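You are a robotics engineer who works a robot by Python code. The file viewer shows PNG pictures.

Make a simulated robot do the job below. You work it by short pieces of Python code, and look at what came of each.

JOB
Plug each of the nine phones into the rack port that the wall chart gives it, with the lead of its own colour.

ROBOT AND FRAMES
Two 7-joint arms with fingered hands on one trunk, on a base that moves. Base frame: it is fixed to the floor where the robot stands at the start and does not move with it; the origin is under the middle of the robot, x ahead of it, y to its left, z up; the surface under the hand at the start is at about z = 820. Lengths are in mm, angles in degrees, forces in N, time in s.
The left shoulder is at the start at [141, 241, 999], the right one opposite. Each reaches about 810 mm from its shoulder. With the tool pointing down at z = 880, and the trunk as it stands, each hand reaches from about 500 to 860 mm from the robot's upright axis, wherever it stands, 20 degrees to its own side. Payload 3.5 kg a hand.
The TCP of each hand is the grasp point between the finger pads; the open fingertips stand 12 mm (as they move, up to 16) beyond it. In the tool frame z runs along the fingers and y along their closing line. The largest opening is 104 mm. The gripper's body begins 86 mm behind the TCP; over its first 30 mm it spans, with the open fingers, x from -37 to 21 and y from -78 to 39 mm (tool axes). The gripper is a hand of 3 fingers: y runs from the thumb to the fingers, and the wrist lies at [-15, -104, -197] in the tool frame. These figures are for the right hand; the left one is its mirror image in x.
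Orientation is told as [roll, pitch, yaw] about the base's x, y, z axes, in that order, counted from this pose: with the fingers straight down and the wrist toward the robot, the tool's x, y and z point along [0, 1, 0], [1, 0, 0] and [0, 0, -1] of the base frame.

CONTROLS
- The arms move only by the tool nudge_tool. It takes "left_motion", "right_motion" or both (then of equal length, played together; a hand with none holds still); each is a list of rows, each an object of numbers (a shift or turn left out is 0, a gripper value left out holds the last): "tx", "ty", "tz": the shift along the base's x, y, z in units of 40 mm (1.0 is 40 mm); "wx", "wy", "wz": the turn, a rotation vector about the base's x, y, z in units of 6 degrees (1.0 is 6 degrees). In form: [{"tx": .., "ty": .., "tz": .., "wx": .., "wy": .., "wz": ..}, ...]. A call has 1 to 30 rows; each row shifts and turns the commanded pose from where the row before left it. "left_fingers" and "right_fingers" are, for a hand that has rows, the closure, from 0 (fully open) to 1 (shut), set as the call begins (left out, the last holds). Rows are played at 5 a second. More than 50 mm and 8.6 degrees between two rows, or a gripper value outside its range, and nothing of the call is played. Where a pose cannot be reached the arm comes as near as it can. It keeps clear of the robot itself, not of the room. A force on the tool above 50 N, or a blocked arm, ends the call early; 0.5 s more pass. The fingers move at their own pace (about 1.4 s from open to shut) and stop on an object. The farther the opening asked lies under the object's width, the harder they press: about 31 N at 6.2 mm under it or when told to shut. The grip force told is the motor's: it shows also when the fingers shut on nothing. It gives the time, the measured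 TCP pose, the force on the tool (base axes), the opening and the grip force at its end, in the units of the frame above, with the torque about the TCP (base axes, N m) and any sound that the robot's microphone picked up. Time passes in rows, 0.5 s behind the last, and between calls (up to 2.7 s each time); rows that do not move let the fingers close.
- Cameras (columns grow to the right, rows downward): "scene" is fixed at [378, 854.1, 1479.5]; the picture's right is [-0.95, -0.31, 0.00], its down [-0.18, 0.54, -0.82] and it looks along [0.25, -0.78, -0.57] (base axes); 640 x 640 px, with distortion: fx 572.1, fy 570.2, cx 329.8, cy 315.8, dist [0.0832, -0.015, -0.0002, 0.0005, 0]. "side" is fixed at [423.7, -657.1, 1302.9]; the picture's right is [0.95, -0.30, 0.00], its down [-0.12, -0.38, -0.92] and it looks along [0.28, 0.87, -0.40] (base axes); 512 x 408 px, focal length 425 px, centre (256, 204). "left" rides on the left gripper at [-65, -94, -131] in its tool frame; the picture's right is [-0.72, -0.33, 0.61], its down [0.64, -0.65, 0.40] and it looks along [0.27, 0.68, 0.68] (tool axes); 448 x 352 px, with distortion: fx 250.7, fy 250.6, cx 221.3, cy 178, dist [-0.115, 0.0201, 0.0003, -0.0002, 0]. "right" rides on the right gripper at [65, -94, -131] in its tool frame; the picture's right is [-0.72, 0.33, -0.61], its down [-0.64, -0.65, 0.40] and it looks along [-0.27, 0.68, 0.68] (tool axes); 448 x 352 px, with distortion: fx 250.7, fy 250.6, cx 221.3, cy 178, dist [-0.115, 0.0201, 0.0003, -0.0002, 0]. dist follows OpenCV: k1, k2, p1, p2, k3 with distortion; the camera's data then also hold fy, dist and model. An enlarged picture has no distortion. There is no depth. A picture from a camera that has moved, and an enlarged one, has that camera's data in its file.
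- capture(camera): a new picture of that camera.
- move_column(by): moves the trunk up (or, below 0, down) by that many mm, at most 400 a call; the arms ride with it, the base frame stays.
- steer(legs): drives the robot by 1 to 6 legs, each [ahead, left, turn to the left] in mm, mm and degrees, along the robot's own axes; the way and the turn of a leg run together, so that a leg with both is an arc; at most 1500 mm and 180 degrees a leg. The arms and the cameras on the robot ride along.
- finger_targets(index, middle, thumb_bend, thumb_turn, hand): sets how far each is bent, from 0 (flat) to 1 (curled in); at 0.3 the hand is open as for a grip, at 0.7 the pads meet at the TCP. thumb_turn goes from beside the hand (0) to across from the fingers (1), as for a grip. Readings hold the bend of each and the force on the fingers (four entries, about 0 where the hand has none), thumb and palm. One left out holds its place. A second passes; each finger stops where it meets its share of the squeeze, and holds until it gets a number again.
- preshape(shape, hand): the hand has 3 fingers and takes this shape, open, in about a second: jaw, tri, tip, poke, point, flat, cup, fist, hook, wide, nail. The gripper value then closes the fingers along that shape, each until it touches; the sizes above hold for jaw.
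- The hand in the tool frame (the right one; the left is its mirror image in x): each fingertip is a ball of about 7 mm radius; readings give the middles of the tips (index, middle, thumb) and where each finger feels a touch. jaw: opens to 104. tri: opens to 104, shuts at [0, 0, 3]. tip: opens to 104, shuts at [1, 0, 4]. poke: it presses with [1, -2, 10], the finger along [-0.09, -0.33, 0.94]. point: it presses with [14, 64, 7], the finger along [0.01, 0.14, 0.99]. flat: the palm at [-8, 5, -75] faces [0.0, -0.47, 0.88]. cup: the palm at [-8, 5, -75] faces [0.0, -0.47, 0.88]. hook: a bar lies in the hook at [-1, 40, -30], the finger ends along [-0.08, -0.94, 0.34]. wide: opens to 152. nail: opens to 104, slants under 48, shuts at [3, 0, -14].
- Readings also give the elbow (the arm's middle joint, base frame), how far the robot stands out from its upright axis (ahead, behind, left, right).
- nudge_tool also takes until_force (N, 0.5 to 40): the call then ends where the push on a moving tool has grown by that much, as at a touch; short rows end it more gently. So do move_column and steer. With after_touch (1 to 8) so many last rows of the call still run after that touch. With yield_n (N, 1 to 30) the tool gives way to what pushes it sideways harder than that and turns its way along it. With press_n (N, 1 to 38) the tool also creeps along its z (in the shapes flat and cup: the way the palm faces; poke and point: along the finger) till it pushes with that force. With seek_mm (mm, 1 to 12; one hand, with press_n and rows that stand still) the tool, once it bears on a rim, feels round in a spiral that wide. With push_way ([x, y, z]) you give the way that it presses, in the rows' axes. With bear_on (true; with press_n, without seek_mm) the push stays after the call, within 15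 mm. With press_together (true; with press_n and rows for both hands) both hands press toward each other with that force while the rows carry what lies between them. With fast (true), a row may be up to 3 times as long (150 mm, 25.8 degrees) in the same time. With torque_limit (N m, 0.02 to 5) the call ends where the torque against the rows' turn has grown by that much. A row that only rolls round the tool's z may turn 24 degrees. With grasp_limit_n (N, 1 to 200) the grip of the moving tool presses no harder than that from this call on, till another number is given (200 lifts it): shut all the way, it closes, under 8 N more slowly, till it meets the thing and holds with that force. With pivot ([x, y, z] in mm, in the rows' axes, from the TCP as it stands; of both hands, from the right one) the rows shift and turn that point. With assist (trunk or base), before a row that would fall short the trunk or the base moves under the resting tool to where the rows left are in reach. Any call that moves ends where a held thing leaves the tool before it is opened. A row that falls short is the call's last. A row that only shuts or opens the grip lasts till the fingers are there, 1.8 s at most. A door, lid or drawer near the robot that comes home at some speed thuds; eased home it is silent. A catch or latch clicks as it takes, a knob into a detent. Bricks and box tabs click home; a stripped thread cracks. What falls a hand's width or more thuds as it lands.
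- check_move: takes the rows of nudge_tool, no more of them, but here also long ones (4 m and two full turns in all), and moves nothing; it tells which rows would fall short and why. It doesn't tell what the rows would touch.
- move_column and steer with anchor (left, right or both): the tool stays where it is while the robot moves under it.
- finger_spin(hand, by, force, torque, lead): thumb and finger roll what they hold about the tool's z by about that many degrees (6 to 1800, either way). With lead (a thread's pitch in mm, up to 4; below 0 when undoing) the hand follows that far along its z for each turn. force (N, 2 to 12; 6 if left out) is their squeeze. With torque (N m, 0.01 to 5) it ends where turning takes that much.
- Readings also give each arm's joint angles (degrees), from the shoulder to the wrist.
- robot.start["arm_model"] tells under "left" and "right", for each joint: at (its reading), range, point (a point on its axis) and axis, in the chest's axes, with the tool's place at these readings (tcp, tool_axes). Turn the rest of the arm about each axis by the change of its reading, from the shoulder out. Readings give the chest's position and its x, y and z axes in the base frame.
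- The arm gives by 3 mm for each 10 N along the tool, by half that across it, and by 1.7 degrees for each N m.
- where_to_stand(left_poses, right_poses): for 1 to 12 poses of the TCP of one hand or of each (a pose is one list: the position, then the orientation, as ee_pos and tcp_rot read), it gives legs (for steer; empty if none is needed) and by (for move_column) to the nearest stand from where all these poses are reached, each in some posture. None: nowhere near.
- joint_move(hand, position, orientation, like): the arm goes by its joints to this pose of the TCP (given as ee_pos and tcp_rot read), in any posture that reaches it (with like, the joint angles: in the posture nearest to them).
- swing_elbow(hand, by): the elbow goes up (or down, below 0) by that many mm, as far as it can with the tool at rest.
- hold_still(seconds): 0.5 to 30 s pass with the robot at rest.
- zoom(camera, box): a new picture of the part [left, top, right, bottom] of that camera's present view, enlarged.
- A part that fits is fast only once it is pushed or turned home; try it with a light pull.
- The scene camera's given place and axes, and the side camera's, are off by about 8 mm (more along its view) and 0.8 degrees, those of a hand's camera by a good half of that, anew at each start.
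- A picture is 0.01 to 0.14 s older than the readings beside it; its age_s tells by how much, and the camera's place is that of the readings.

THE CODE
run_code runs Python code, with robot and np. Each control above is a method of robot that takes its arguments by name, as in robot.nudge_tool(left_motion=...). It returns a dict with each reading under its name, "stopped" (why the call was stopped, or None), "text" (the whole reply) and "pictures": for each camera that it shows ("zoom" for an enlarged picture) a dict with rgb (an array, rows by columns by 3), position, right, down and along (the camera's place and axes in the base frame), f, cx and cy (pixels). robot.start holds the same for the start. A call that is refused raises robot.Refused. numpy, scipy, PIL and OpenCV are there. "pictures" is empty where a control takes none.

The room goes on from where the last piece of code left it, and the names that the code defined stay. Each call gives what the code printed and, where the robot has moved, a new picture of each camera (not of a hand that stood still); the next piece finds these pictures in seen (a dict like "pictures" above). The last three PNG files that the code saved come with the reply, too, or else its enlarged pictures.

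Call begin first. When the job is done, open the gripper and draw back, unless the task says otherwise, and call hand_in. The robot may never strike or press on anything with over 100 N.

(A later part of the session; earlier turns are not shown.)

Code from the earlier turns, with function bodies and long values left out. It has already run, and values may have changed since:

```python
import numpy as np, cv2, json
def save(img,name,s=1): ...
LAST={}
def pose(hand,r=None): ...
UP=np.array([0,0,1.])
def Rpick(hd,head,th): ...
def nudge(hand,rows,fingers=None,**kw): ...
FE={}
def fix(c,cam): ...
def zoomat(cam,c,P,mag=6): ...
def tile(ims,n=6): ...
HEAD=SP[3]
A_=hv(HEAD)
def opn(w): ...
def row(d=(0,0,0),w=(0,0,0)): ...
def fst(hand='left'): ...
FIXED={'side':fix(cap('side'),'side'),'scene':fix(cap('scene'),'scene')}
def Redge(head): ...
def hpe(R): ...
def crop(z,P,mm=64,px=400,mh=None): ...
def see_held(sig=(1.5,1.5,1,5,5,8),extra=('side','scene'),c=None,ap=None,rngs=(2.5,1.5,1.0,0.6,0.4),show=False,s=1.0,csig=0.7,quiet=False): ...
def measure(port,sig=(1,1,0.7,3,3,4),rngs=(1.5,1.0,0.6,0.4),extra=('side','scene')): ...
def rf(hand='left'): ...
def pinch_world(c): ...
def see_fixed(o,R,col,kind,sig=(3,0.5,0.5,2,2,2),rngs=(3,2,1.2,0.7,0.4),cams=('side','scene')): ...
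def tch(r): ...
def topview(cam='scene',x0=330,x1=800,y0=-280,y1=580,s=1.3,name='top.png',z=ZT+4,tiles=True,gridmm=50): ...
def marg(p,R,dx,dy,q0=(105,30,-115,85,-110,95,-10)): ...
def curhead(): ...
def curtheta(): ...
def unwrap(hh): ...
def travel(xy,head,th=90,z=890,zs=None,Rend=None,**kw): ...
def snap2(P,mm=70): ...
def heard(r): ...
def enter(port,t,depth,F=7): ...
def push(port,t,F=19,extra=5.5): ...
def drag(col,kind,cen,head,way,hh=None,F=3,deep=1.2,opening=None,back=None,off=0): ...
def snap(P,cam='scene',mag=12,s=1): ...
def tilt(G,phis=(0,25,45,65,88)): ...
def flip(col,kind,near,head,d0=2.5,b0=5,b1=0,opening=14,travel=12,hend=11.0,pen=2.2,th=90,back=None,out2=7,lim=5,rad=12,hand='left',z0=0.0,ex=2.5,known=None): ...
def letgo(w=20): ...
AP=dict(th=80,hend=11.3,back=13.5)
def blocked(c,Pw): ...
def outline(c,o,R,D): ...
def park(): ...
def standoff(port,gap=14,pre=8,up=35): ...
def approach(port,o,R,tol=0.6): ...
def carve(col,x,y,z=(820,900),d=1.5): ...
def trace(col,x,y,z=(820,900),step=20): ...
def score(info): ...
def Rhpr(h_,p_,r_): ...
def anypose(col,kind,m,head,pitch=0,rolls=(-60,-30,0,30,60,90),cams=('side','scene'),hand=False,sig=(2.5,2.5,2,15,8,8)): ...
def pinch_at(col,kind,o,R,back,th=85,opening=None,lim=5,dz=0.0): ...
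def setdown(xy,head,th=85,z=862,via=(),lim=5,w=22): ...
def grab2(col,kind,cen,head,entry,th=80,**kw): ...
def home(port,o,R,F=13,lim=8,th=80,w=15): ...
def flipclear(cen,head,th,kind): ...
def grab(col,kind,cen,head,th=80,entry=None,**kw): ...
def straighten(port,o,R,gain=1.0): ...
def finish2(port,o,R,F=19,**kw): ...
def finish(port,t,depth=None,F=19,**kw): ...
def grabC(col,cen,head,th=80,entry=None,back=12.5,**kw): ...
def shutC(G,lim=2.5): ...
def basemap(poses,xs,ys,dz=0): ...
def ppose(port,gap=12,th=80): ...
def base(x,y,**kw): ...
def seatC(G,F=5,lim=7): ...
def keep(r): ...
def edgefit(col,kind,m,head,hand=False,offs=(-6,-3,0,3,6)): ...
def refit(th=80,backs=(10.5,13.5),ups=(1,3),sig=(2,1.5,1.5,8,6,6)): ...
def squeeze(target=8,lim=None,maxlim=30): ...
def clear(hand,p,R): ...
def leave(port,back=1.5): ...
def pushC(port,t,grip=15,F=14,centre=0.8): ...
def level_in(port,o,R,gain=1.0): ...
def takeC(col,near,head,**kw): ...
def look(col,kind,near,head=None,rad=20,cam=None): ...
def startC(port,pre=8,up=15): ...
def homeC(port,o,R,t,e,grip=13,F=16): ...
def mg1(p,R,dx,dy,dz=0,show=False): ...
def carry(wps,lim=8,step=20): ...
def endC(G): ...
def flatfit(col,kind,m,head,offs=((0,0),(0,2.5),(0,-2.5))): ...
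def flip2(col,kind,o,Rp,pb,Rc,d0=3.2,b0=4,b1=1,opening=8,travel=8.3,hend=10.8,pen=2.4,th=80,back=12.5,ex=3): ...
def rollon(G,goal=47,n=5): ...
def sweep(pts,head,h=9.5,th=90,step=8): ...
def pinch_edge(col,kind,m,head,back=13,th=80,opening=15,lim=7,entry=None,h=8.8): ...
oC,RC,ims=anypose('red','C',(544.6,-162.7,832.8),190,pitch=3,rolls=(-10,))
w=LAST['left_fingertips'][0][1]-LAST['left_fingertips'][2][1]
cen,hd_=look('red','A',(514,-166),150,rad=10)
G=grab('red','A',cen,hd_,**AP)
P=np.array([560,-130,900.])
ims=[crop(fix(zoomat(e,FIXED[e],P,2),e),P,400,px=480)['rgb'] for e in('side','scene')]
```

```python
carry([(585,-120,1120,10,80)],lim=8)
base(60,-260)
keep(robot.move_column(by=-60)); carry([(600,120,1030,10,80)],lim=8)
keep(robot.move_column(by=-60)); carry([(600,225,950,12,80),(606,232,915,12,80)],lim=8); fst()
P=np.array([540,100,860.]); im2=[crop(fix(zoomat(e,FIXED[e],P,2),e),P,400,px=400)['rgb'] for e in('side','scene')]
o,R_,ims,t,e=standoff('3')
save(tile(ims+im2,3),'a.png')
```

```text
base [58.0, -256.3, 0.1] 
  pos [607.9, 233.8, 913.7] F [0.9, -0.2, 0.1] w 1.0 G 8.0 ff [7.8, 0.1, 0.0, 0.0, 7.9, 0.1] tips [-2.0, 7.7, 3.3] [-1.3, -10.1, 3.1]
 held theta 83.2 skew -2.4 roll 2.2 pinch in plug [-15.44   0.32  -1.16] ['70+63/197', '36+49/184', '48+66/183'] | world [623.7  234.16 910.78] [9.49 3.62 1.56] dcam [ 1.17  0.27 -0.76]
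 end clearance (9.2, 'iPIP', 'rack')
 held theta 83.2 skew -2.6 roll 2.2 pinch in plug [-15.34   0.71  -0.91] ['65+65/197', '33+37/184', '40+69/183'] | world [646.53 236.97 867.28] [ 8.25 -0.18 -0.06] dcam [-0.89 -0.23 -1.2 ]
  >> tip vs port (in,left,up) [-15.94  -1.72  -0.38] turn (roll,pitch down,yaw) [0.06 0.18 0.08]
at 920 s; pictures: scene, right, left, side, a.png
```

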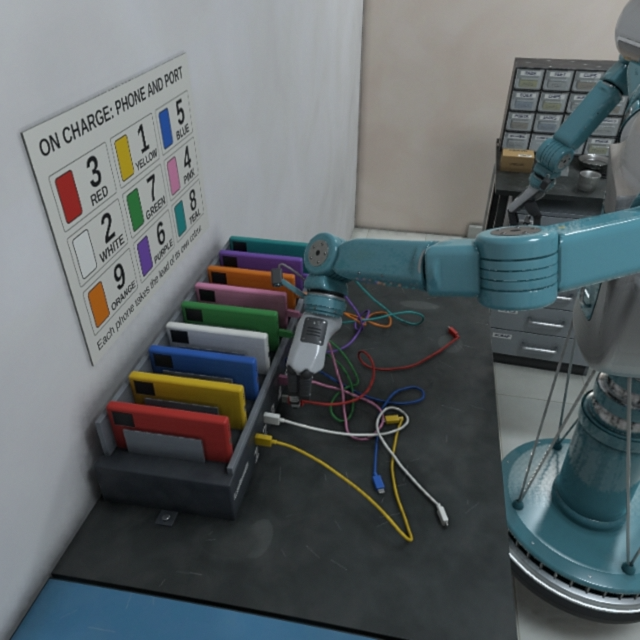

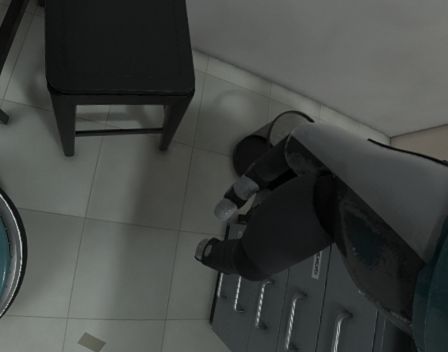

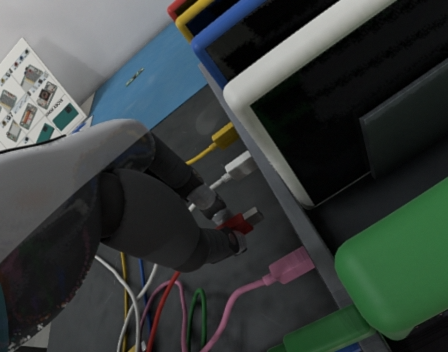

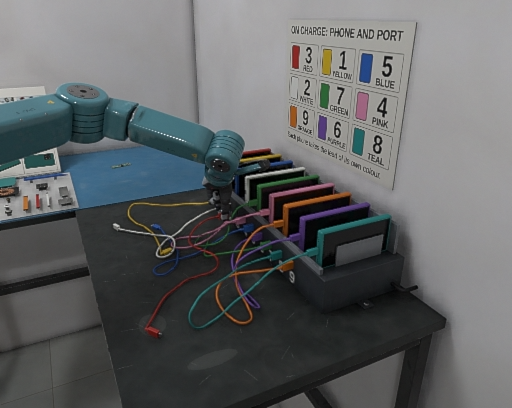

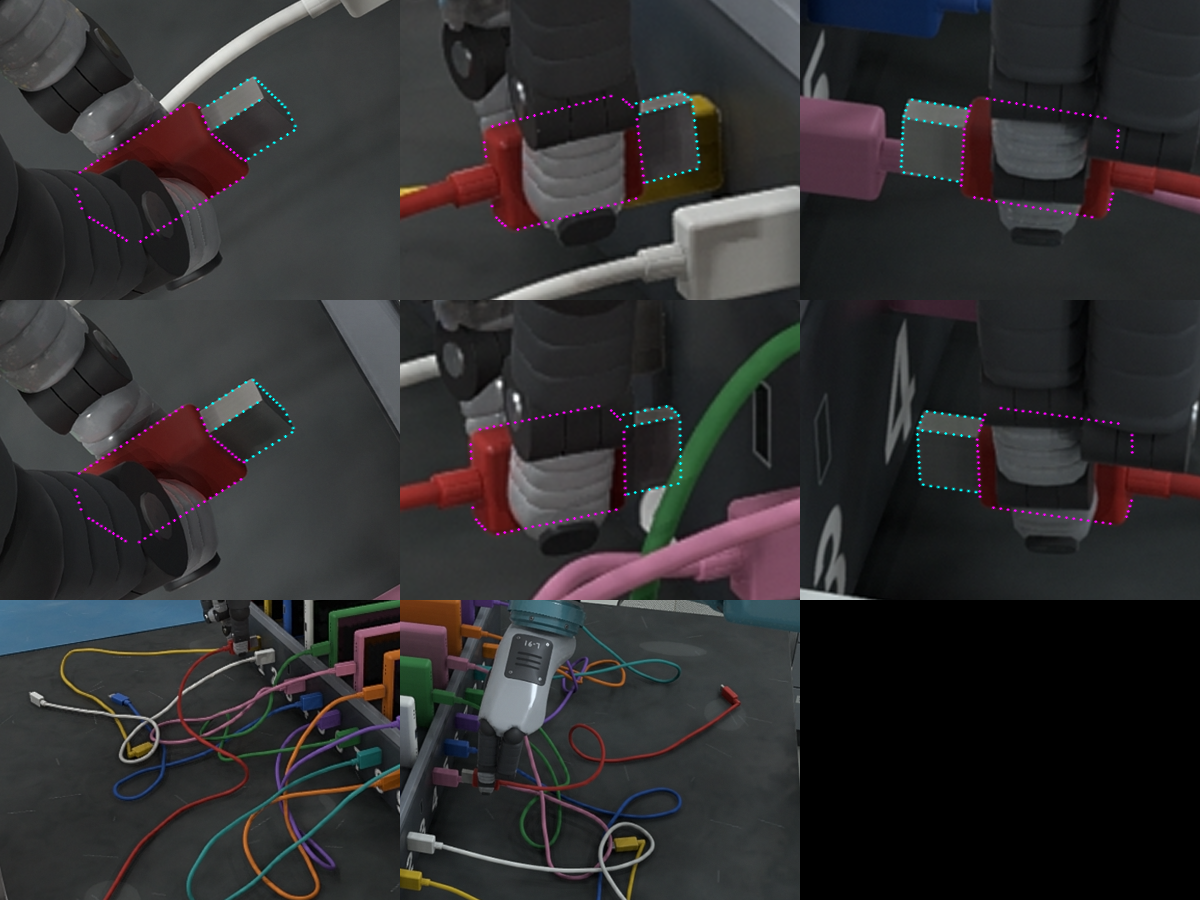

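```python
nudge('left',[{}]*2,fingers=1,grasp_limit_n=9); fst()
o,R_,im0,t,e=approach('3',o,R_,tol=0.8)
save(tile(im0,3),'b.png')
if np.abs(t[1:]).max()<1.5 and np.abs(e).max()<2.5:
    finish('3',t,depth=7.5,w=16); park(); topview();
```

```text
pos [630.9, 236.1, 872.2] F [-0.2, -0.1, 0.3] w 1.7 G 8.9 ff [9.0, 0.1, 0.0, 0.0, 9.1, 0.0] tips [-0.5, 8.1, 4.0] [-1.3, -10.1, 3.1]
 held theta 82.8 skew 0.4 roll 1.8 pinch in plug [-14.97   0.58  -0.77] ['70+41/169', '23+19/184', '39+68/183'] | world [656.4  241.24 868.34] [11.29 -0.45 -0.36] dcam [ 0.23 -0.05 -0.8 ]
  >> tip vs port (in,left,up) [-5.57  1.63  0.63] turn (roll,pitch down,yaw) [0.35 0.46 3.12]
 held theta 82.6 skew -1.2 roll 1.8 pinch in plug [-14.75   0.38  -0.8 ] ['73+22/152', '21+38/184', '32+51/183'] | world [660.31 240.26 867.01] [ 6.46 -0.32  0.38] dcam [-0.04 -0.08 -0.36]
  >> tip vs port (in,left,up) [-1.83 -0.73 -0.67] turn (roll,pitch down,yaw) [-0.37  0.32 -1.71]
 enter: F [-4.45  1.35  0.5 ]  []
 held theta 83.0 skew -5.3 roll 2.6 pinch in plug [-13.86   0.43  -0.39] ['41+0/95', '33+8/144', '13+9/139'] | world [665.33 242.28 867.84] [ 2.45 -0.27  1.15] dcam [-0.12  0.83  0.21]
  >> tip vs port (in,left,up) [ 3.38 -0.15  0.17] turn (roll,pitch down,yaw) [-1.13  0.32 -5.71]
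 fixed ['44+11/142', '62+20/140'] released [ 3.71 -0.21  0.07] [ 1.46 -7.26 -5.1 ]
 home: f0 1.6 F [-7.25  0.84  1.  ] stop []
 fixed ['46+8/131', '81+14/131'] pushed [ 5.76 -0.16  0.33] [ 1.68 -7.35 -4.38]
 straighten -2.8 4.5
 fixed ['54+6/129', '85+9/130'] [5.75 0.1  0.04] [ 2.03 -0.91  0.62] [-4.19  0.4  -0.5 ]
  [sound] ['heard: snap']
 push: f0 4.2 F [-13.19   0.98   0.3 ]  ['heard: snap']
 fixed ['57+0/103', '52+0/84'] pushed [10.45 -0.38 -0.3 ] [ 0.72  1.27 -1.33]
 fixed ['68+0/115', '111+0/114'] left alone [ 9.92 -0.61 -0.19] [ 2.53 -0.01 -3.95]
SHORT [-3.  -2.2 -2.8] [ 0.28  0.02 -0.1 ]
at 943 s; pictures: scene, left, side, b.png, a.png, top.png
```

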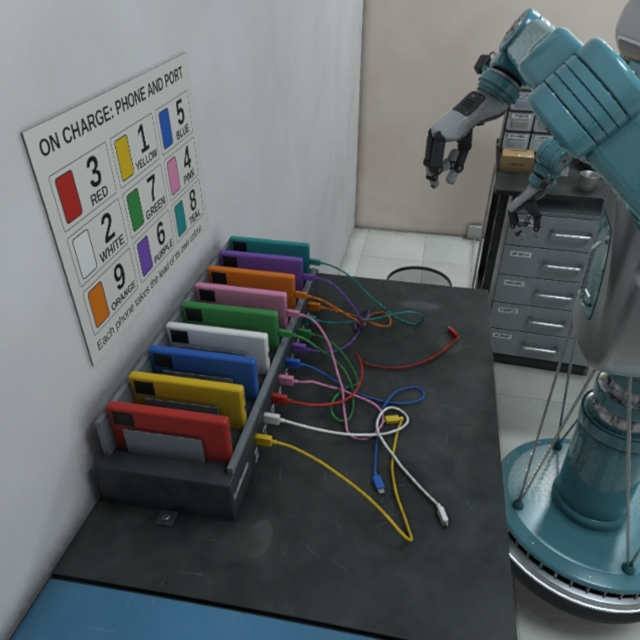

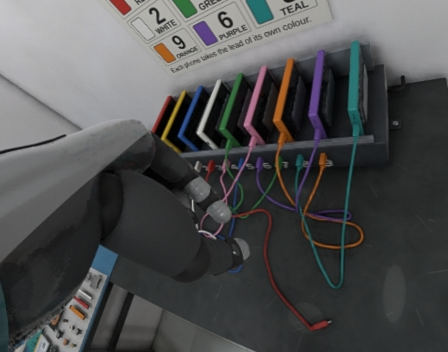

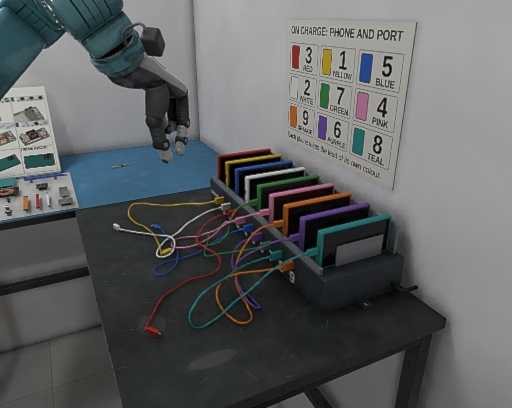

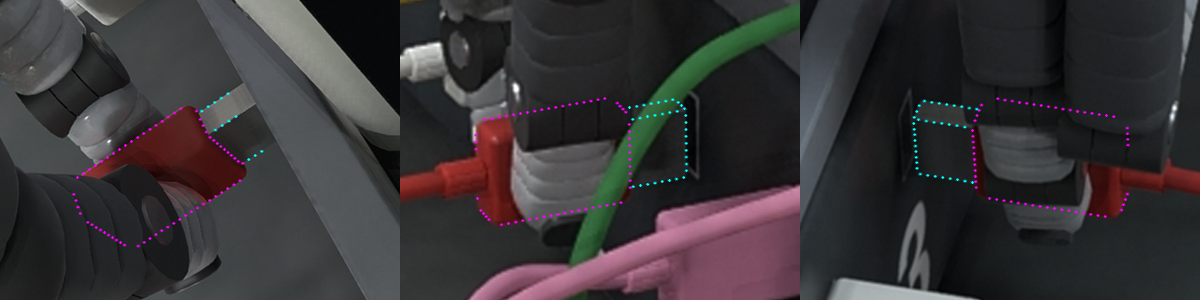

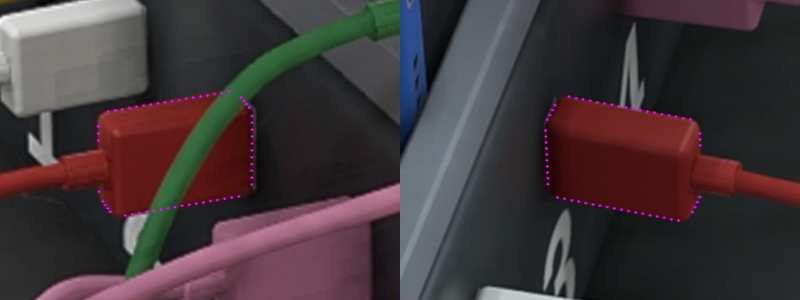

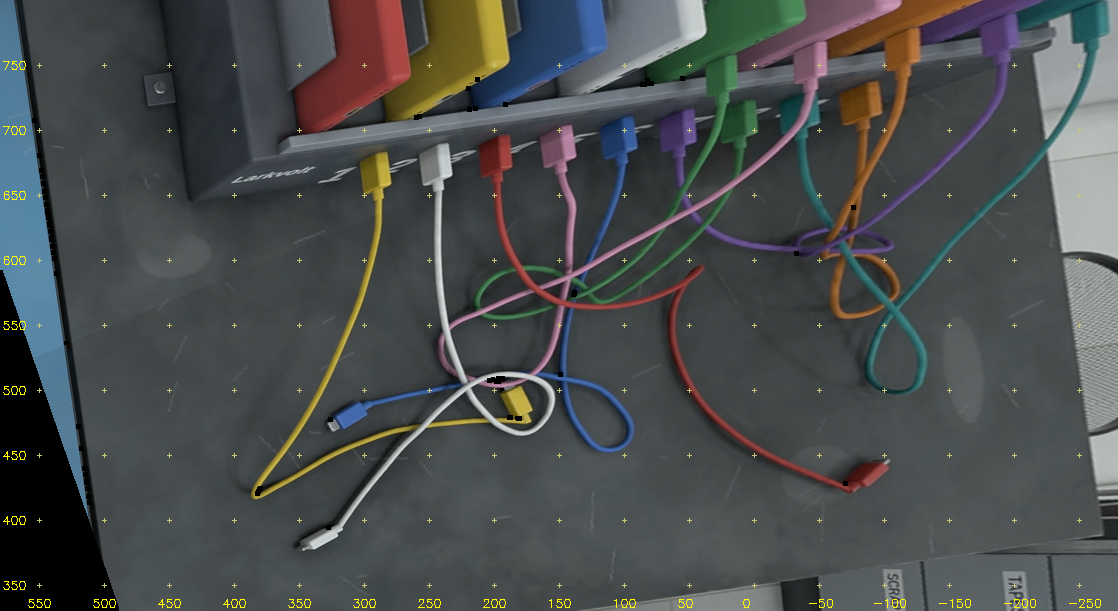

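```python
ims=[]; PC={}
for col,m,hh in (('white',(385,335,825),115),('blue',(480,313,824),115),('yellow',(490,185,824),25),('red',(434,-85,826),-50)):
    o,R_,im=anypose(col,'C',m,hh,rolls=(0,30,-30,60,-60,90)); PC[col]=(o,R_); ims+=im
save(tile(ims,4),'a.png')
poses=[((385,335,835),Rpick('left',115,80)),((385,335,880),Rpick('left',115,85)),((450,300,890),Rpick('left',60,85)),ppose('white',5,83),((480,313,835),Rpick('left',115,80)),ppose('blue',5,83),ppose('yellow',5,83),ppose('red',5,83)]
basemap(poses,(0,30,60),(-200,-130,-60,10))
```

```text
pose white C mid [384.69 334.49 827.1 ] [118.11  -0.9  -73.63] ['42+4/108', '64+8/129'] dcam [-0.04 -0.01  0.  ]
  pose blue C mid [480.13 311.3  823.45] [121.25  -0.45  -0.36] ['80+14/111', '81+28/129'] dcam [-0.09 -0.   -0.  ]
  pose yellow C mid [491.1  182.5  823.42] [26.33 -0.17  0.29] ['63+10/116', '84+15/127'] dcam [-0.01  0.    0.01]
  pose red C mid [434.3  -82.73 826.09] [-48.63  -0.02  90.35] ['86+23/129', '83+20/112'] dcam [-0.02  0.01 -0.01]
y -200 x0:   6   2   4  10   0   8  -1  -1 | x30:   6   1   2  19   5  22  26  16 | x60:   6   0   0  17   6  19  23  28
y -130 x0:   9   5   5  15   5  20  21  13 | x30:   9   5   4  16   7  18  20  24 | x60:   9   5   3  14   9  16  18  21
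y  -60 x0:  12   9   7   9   9  17  19  22 | x30:  13   9   7  13  11  15  17  19 | x60:  13   9   6  13  12  14  15  17
y   10 x0:  17  14   9  -1  12  14  16  18 | x30:  18  15  10  11  14  13  14  16 | x60:  19  16  10  11  16  13  13  14
at 943 s; pictures: a.png
```

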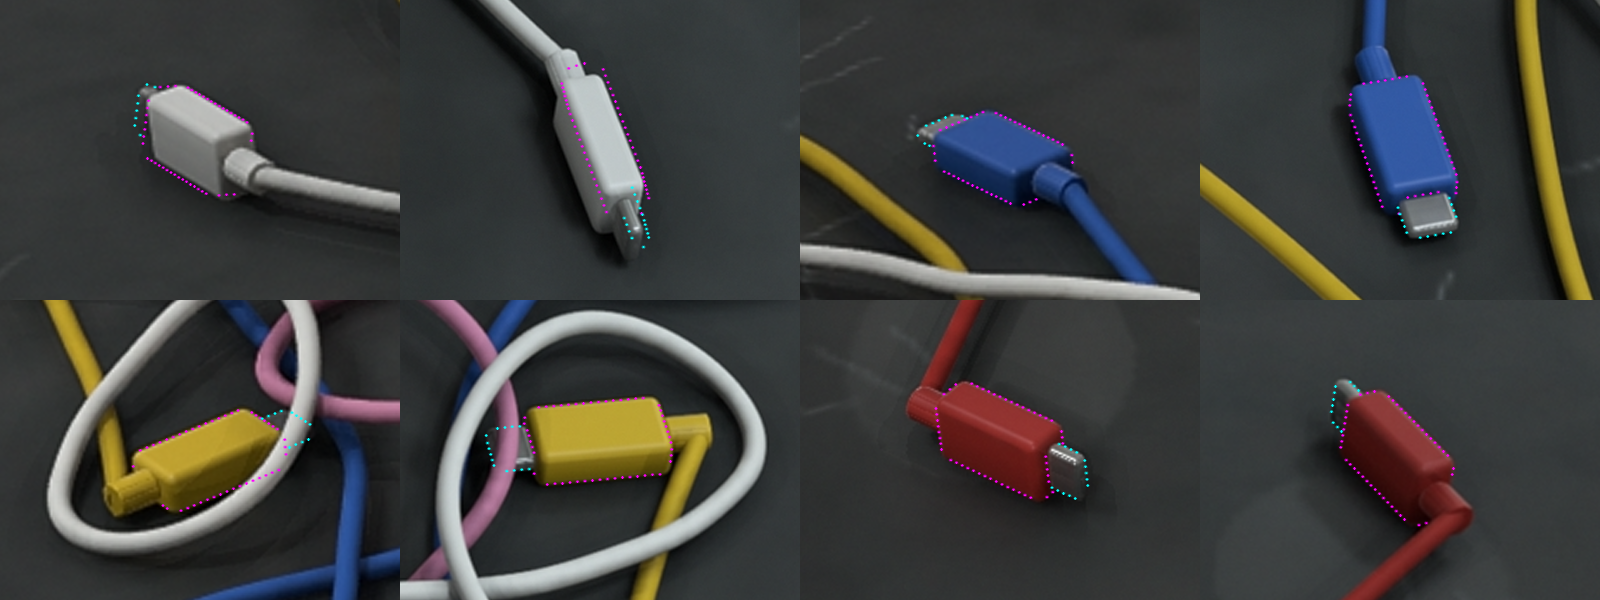

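```python
base(35,-40)
o,R_,ims=edgefit('white','C',(385,336),116)
ims=pinch_edge('white','C',o-R_[:,0]*11,unwrap(hpe(R_)[0]),h=8.6)
save(tile(ims,3),'a.png')
```

```text
base [35.3, -43.8, -0.1] 
  edge white C mid [385.18 336.3  825.96] [117.95  -0.83  -1.36] ['76+7/109', '47+27/136'] dcam [-0.1   0.01 -0.01]
  edge white C mid [385.36 336.3  825.99] [118.44  -0.34   0.5 ] ['21+28/128', '37+10/109', '43+24/134'] dcam [-0.28 -0.38  0.03]
  pos [387.6, 333.8, 833.2] F [-0.4, -0.4, 1.1] w 15.0 G 0.1 ff [0.0, 0.0, 0.0, 0.0, 0.7, 0.0] tips [0.3, 13.8, 4.1] [-0.3, -15.6, 3.0]
  pos [387.6, 333.7, 833.6] F [0.4, -0.8, 1.8] w 0.1 G 6.9 ff [7.2, 0.0, 0.1, 0.0, 7.2, 0.1] tips [-2.0, 7.9, 5.1] [-0.3, -8.7, 2.8]
[[-1.0, 3.9, 3.9], None, [-0.7, -4.2, 4.0]]
  pos [385.0, 332.7, 840.8] F [-0.9, 0.9, -0.8] w 0.1 G 6.7 ff [7.0, 0.0, 0.0, 0.1, 7.1, 0.0] tips [-2.0, 7.9, 5.1] [-0.3, -8.7, 2.8]
 held theta 80.1 skew -6.3 roll 2.3 pinch in plug [-13.74   3.3    0.47] ['13+26/127', '2+0/105', '19+22/135'] | world [379.92 345.78 833.77] [112.24  -0.02   2.44] dcam [-1.06  0.15 -0.16]
at 955 s; pictures: scene, right, left, side, a.png
```

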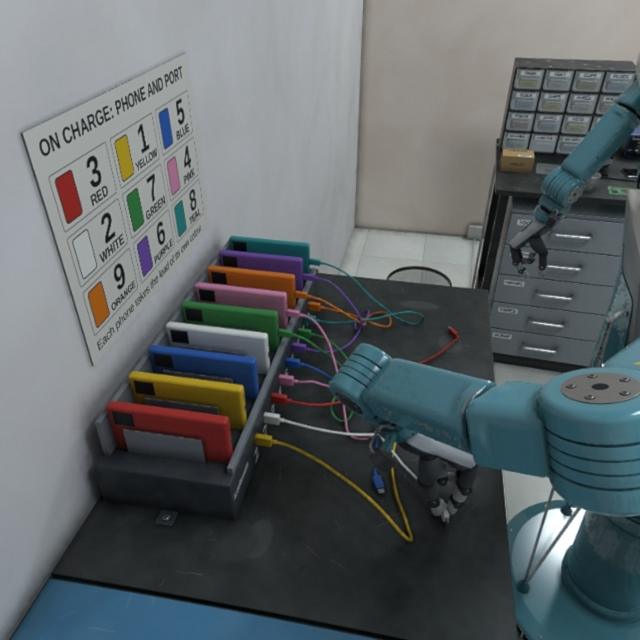

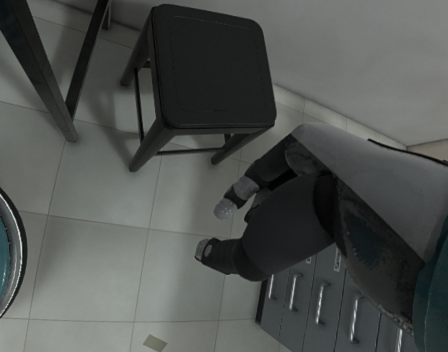

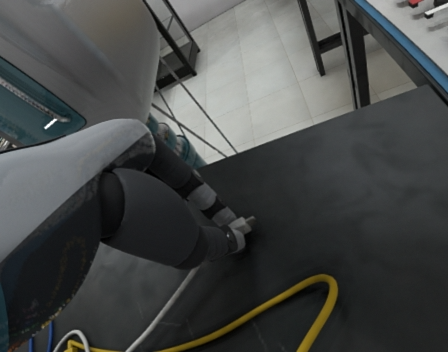

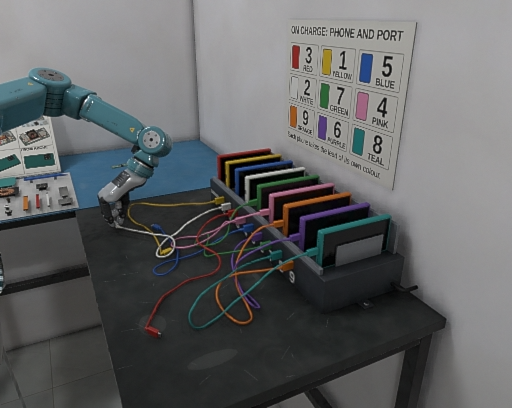

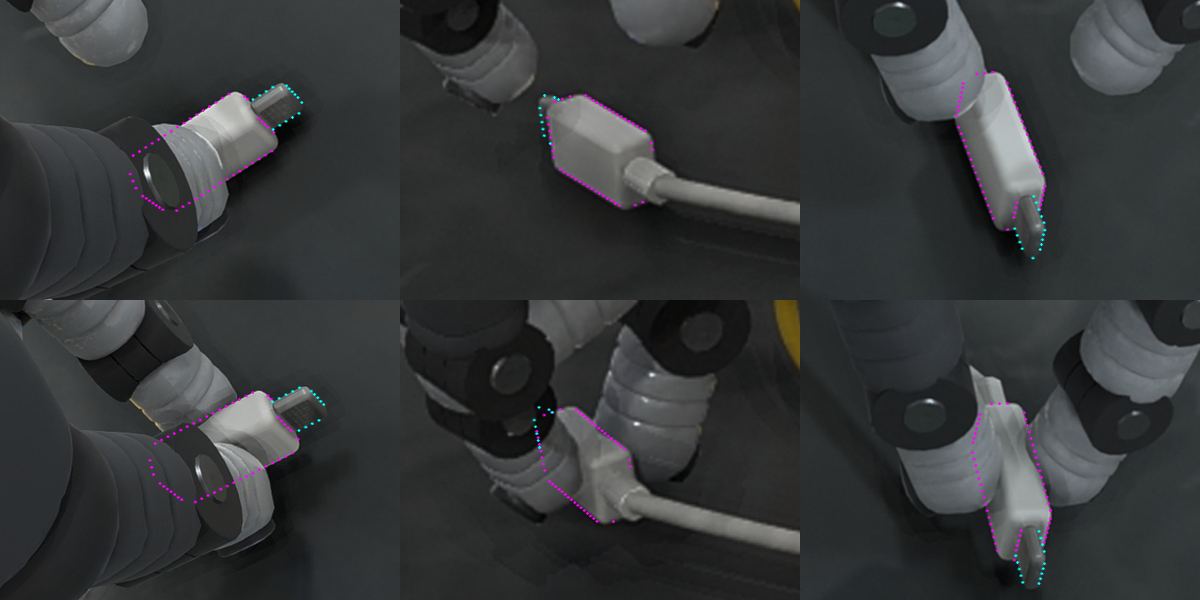

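```python
carry([(387,335,885,115,85),(440,310,905,70,85),(490,285,960,30,82),(550,240,1000,12,80),(605,206,965,12,80)],lim=8); fst()
o,R_,ims,t,e=standoff('white',gap=10,pre=8,up=15)
save(tile(ims,3),'a.png')
```

```text
pos [604.5, 206.9, 965.6] F [-0.6, -0.4, -0.1] w 1.0 G 8.4 ff [8.1, 0.0, 0.0, 0.0, 8.1, 0.1] tips [-0.9, 7.6, 4.1] [-0.3, -8.7, 2.8]
 held theta 79.6 skew -5.2 roll -0.1 pinch in plug [-13.43   2.92   0.13] ['1+21/128', '3+13/120', '12+24/120'] | world [619.16 208.08 958.8 ] [ 6.97 -0.36 -0.41] dcam [ 0.03 -0.52 -0.23]
 end clearance (8.0, 'thumb', 'ph white')
 held theta 80.3 skew -4.9 roll 1.2 pinch in plug [-13.43   3.04   0.06] ['6+28/127', '3+19/119', '0+26/119'] | world [670.71 213.24 928.94] [8.19 0.76 1.17] dcam [ 0.45 -1.06 -0.64]
  >> tip vs port (in,left,up) [-8.87 -0.65 -0.59] turn (roll,pitch down,yaw) [-1.17 -0.76  0.01]
at 963 s; pictures: scene, left, side, a.png
```

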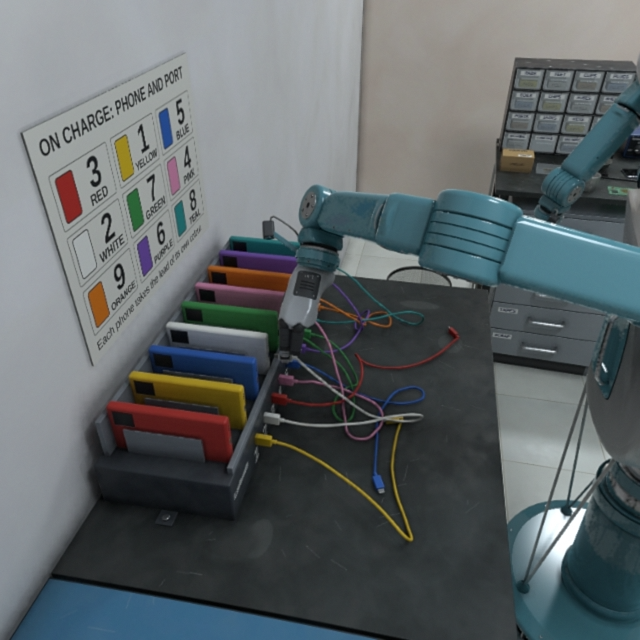

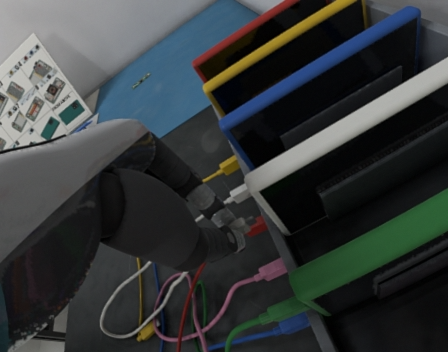

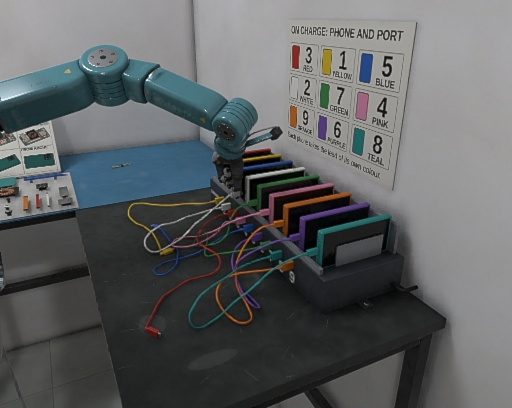

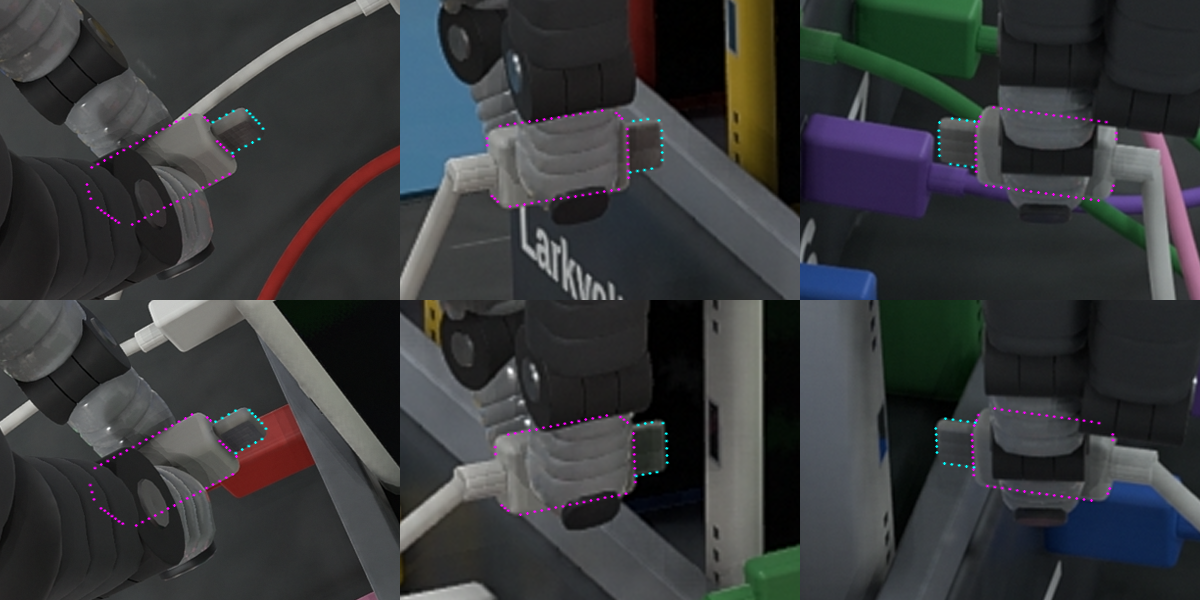

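```python
o,R_,im0,t,e=approach('white',o,R_,tol=0.8)
if np.abs(t[1:]).max()<1.5 and np.abs(e).max()<2.5:
    p0=pose('left')[0]; t0=t.copy()
    o,R_,im1,t,e=enter('white',t,4.5,F=4.5); fst(); im0+=im1; print('hand went',(pose('left')[0]-p0)@A_,'from',t0[0])
save(tile(im0,3),'a.png')
```

```text
held theta 81.5 skew -3.6 roll 1.3 pinch in plug [-13.43   3.41  -0.17] ['8+29/128', '0+18/119', '7+28/119'] | world [673.96 214.43 929.97] [9.54 1.19 0.1 ] dcam [-0.12 -0.08 -0.1 ]
  >> tip vs port (in,left,up) [-5.49  0.22  0.49] turn (roll,pitch down,yaw) [-0.09 -1.19  1.37]
 held theta 81.7 skew -3.1 roll 0.9 pinch in plug [-13.5    3.48  -0.15] ['6+14/114', '0+15/119', '0+27/119'] | world [678.7  215.32 929.04] [ 8.75  0.44 -0.25] dcam [-0.08 -0.88 -0.6 ]
  >> tip vs port (in,left,up) [-0.67  0.33 -0.52] turn (roll,pitch down,yaw) [ 0.25 -0.44  0.58]
 enter: F [-4.04 -0.03  0.3 ]  []
 held theta 79.0 skew -4.7 roll -0.1 pinch in plug [-12.78   3.23  -0.09] ['7+9/109', '2+4/105', '7+11/104'] | world [680.79 215.53 929.99] [ 7.24 -2.23 -0.83] dcam [-0.01 -0.01  0.02]
  >> tip vs port (in,left,up) [1.43 0.07 0.13] turn (roll,pitch down,yaw) [ 0.85  2.22 -0.94]
  pos [667.8, 214.2, 938.7] F [-4.0, -0.6, 0.3] w 1.1 G 7.7 ff [8.4, 0.0, 0.0, 0.1, 8.4, 0.1] tips [-0.9, 7.6, 4.1] [-0.4, -8.7, 3.1]
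hand went 3.2954178122299687 from -0.6697688386382891
at 966 s; pictures: scene, left, side, a.png
```

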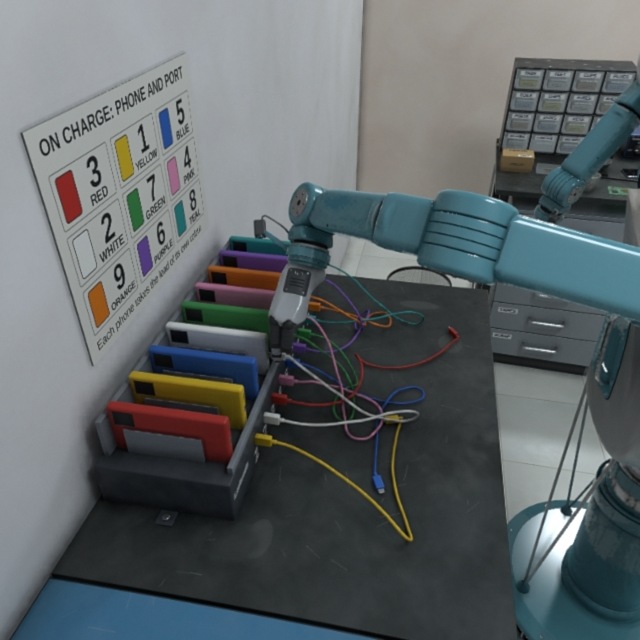

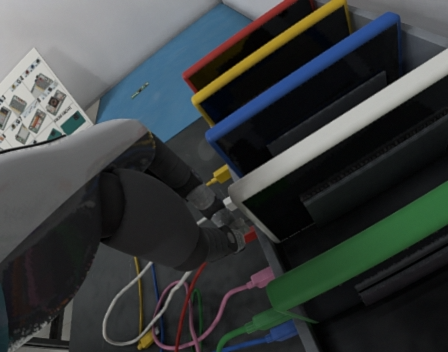

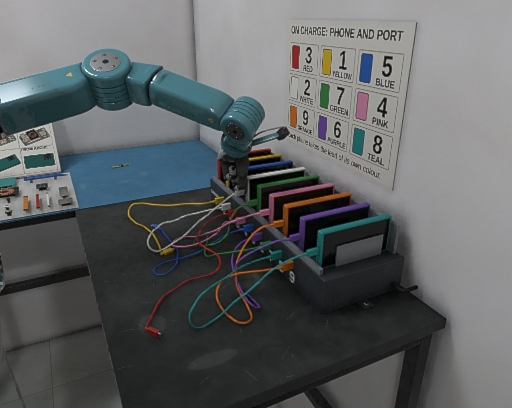

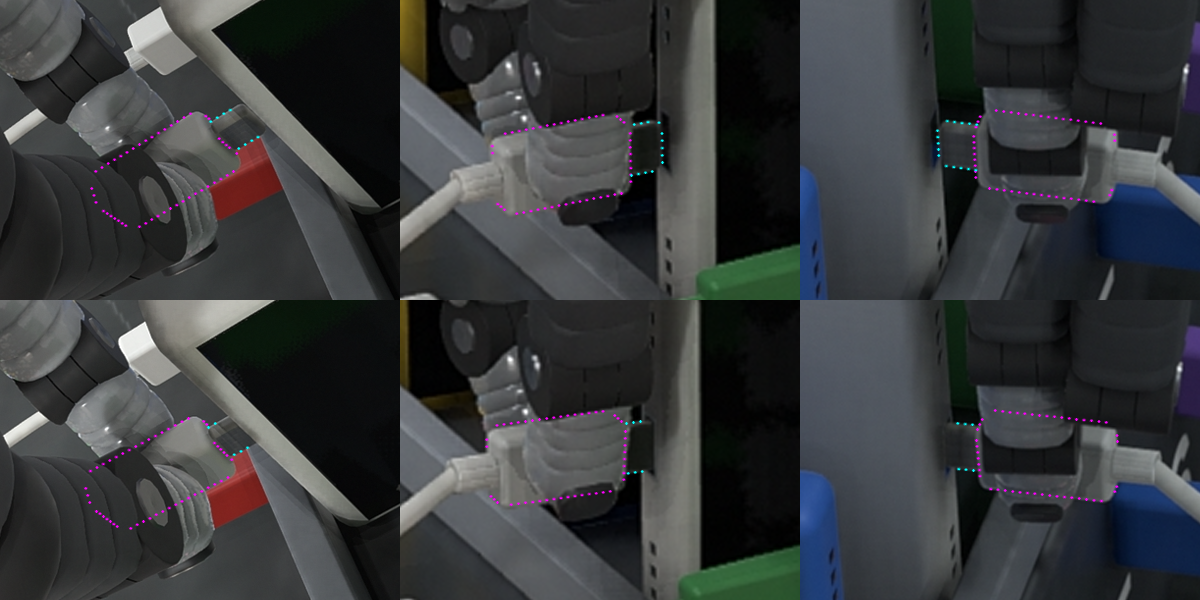

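```python
o,R_,ims,t,e,ok=pushC('white',t,grip=13,F=9.5,centre=0.5)
save(tile(ims,3),'a.png')
```

```text
pos [668.3, 216.8, 938.5] F [-5.1, 2.6, 1.1] w 0.2 G 12.7 ff [13.0, 0.1, 0.1, 0.0, 11.1, 0.1] tips [-7.2, 7.8, 4.1] [-0.3, -7.1, 2.9]
fingers crossing
 held theta 78.1 skew -0.2 roll -1.6 pinch in plug [-11.96   3.47  -0.05] ['6+9/107', '5+1/103', '7+10/106'] | world [680.93 215.78 930.21] [11.75 -3.13 -2.63] dcam [ 0.12  0.3  -0.1 ]
  >> tip vs port (in,left,up) [1.58 0.81 0.24] turn (roll,pitch down,yaw) [2.53 3.21 3.5 ]
at 967 s; pictures: scene, side, a.png
```

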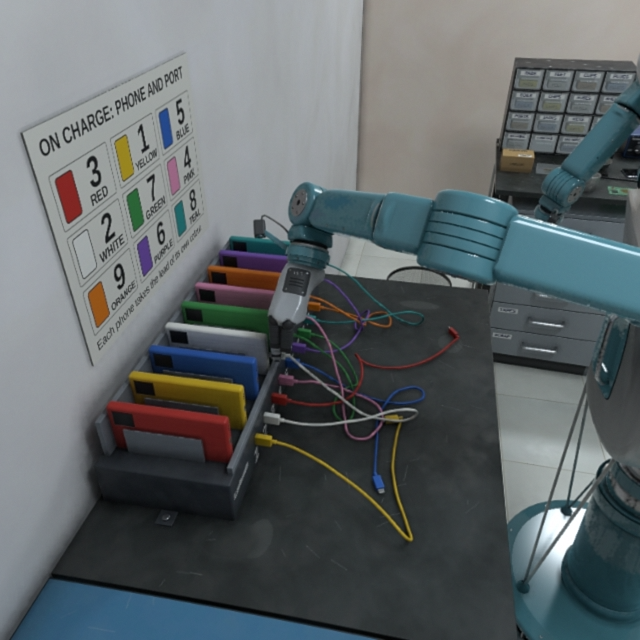

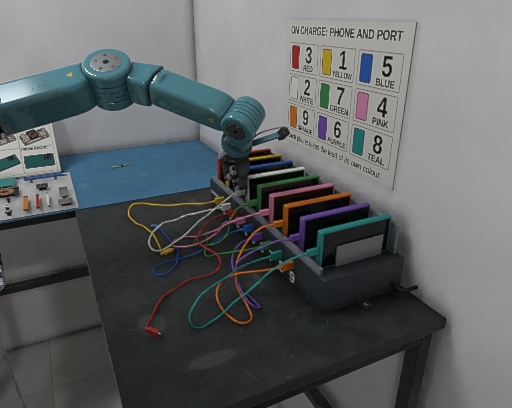

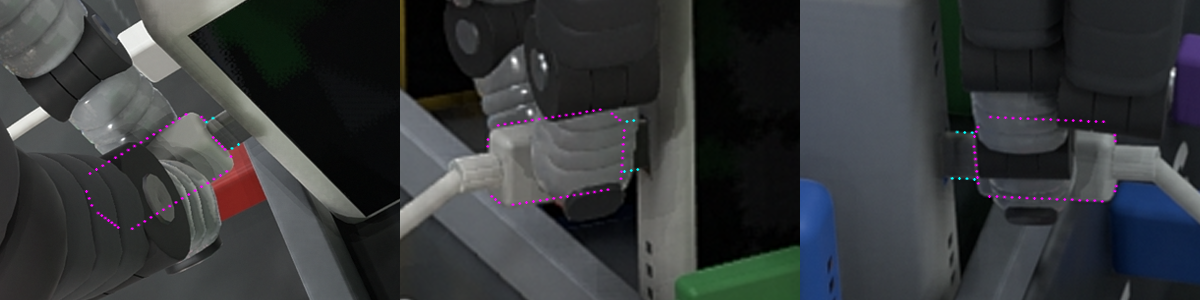

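```python
fst(); print(rf(),LAST['left_touch'])
f0=-rf()[0]
r=keep(robot.nudge_tool(left_motion=[row(A_*0.7-UP*0.15)]*5,until_force=max(3,8.5-f0))); print(r['stopped'],rf()); fst()
o,R_,ims,t,e=measure('white',sig=(2,1,0.7,4,5,5),rngs=(2.5,1.5,1,0.6,0.4))
save(tile(ims,3),'a.png')
```

```text
pos [668.8, 214.8, 938.2] F [-1.8, -0.6, 0.7] w 1.5 G 8.7 ff [9.8, 0.0, 0.0, 0.1, 10.3, 0.0] tips [-1.1, 7.1, 4.2] [-0.6, -8.2, 3.5]
[-1.87 -0.34  0.7 ] [[-1.4, 2.3, 3.8], None, [-1.3, -3.8, 3.0]]
None [-6.7  -0.25  1.6 ]
  pos [670.6, 214.2, 938.2] F [-6.6, -1.2, 1.6] w 1.0 G 9.0 ff [9.1, 0.0, 0.1, 0.0, 9.1, 0.0] tips [-1.3, 7.2, 3.4] [-0.6, -8.2, 3.5]
 held theta 76.9 skew -0.4 roll -1.3 pinch in plug [-10.82   3.29   0.26] ['9+6/104', '6+0/102', '6+6/104'] | world [681.5  215.9  930.03] [11.49 -4.44 -2.35] dcam [0.06 0.53 0.14]
  >> tip vs port (in,left,up) [ 2.16  0.82 -0.09] turn (roll,pitch down,yaw) [2.23 4.51 3.23]
at 969 s; pictures: scene, side, a.png
```

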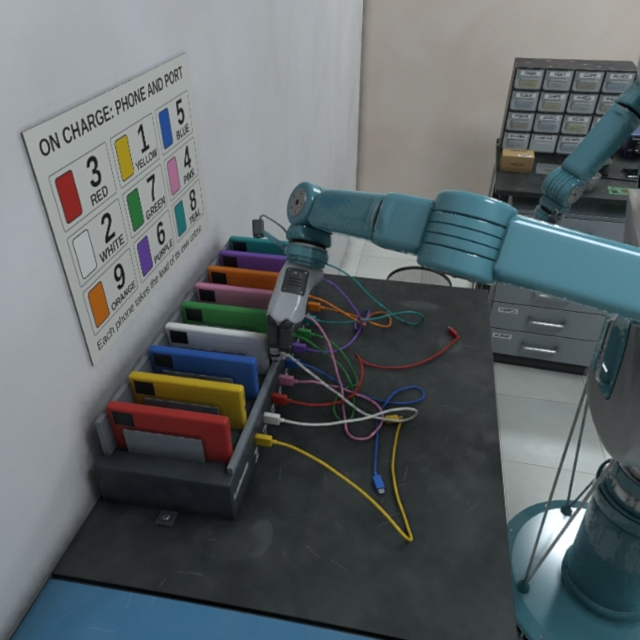

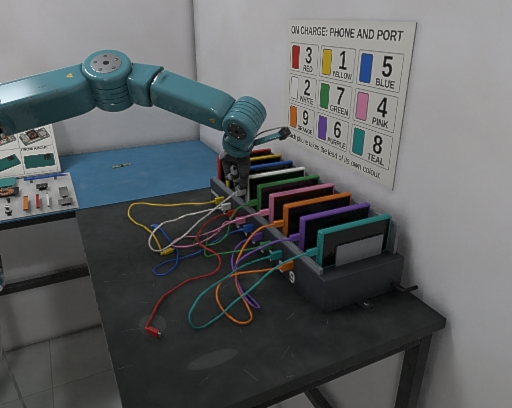

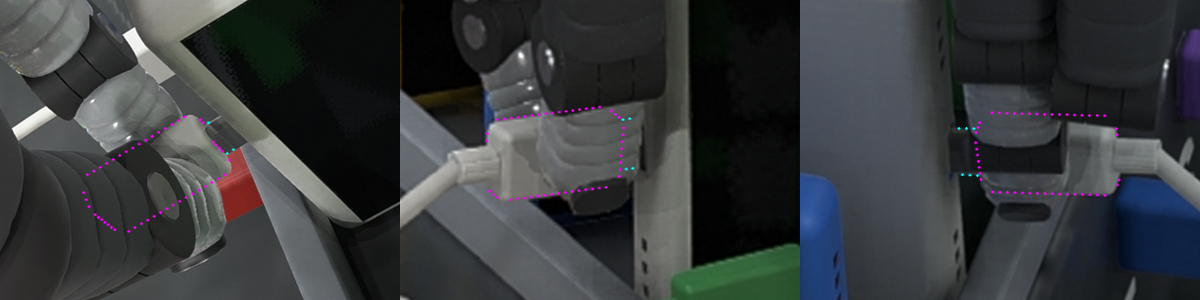

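```python
r=keep(robot.nudge_tool(left_motion=[{}]+[row(A_*0.7-UP*0.2)]*4,left_fingers=1,grasp_limit_n=11.5,until_force=4)); print(r['stopped'],rf()); fst()
o,R_,ims,t,e=measure('white',sig=(2,1,0.7,4,5,5),rngs=(2.5,1.5,1,0.6,0.4))
save(tile(ims,3),'a.png')
```

```text
None [-7.95  0.94  3.  ]
  pos [672.0, 214.1, 937.4] F [-8.0, -0.2, 3.0] w 0.0 G 11.5 ff [11.4, 0.1, 0.0, 0.0, 10.9, 0.0] tips [-1.3, 7.2, 3.4] [0.1, -9.6, 3.3]
 held theta 76.1 skew -0.3 roll -0.1 pinch in plug [-10.5    3.13   0.12] ['9+2/96', '6+0/97', '6+4/98'] | world [682.33 216.34 929.92] [11.69 -5.24 -1.27] dcam [ 0.23 -0.15 -0.01]
  >> tip vs port (in,left,up) [ 3.03  1.15 -0.29] turn (roll,pitch down,yaw) [1.11 5.27 3.46]
at 970 s; pictures: scene, side, a.png
```

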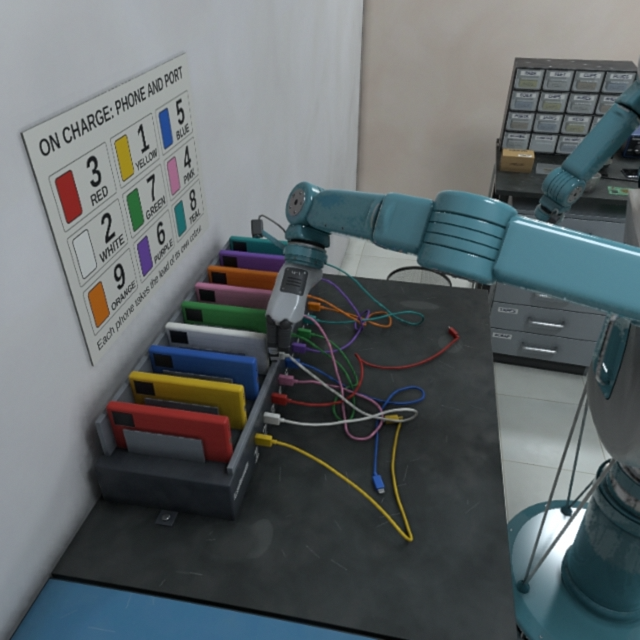

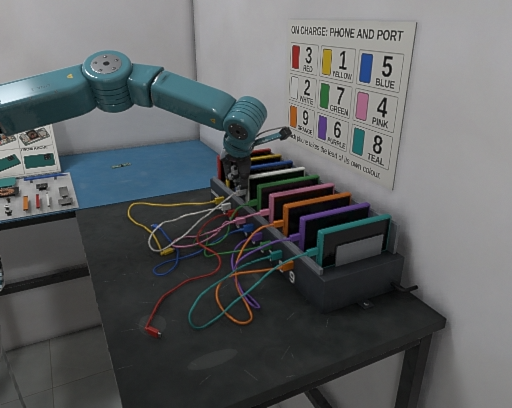

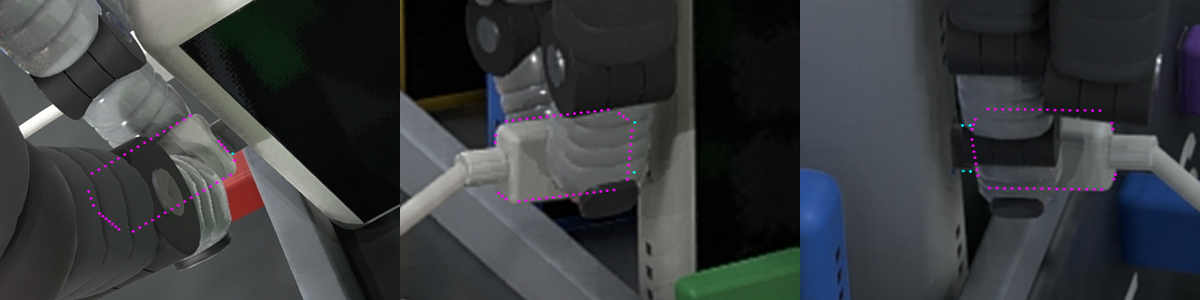

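```python
o,R_,ims,ok=home('white',FE['white']+A_*(3.0-6.5),Redge(HEAD),F=15)
save(tile(ims,2),'a.png'); print(ok)
```

```text
fixed ['21+4/99', '5+8/100'] released [ 3.2  -0.03 -0.06] [-0.29 -0.59  1.38]
  [sound] ['heard: snap']
 home: f0 1.4 F [-12.74   2.03   0.2 ]  ['heard: snap']
 fixed ['30+0/78', '12+0/69'] pushed [ 7.11 -0.64  0.31] [ 0.09 -1.92  1.55]
True
at 976 s; pictures: scene, left, side, a.png
```

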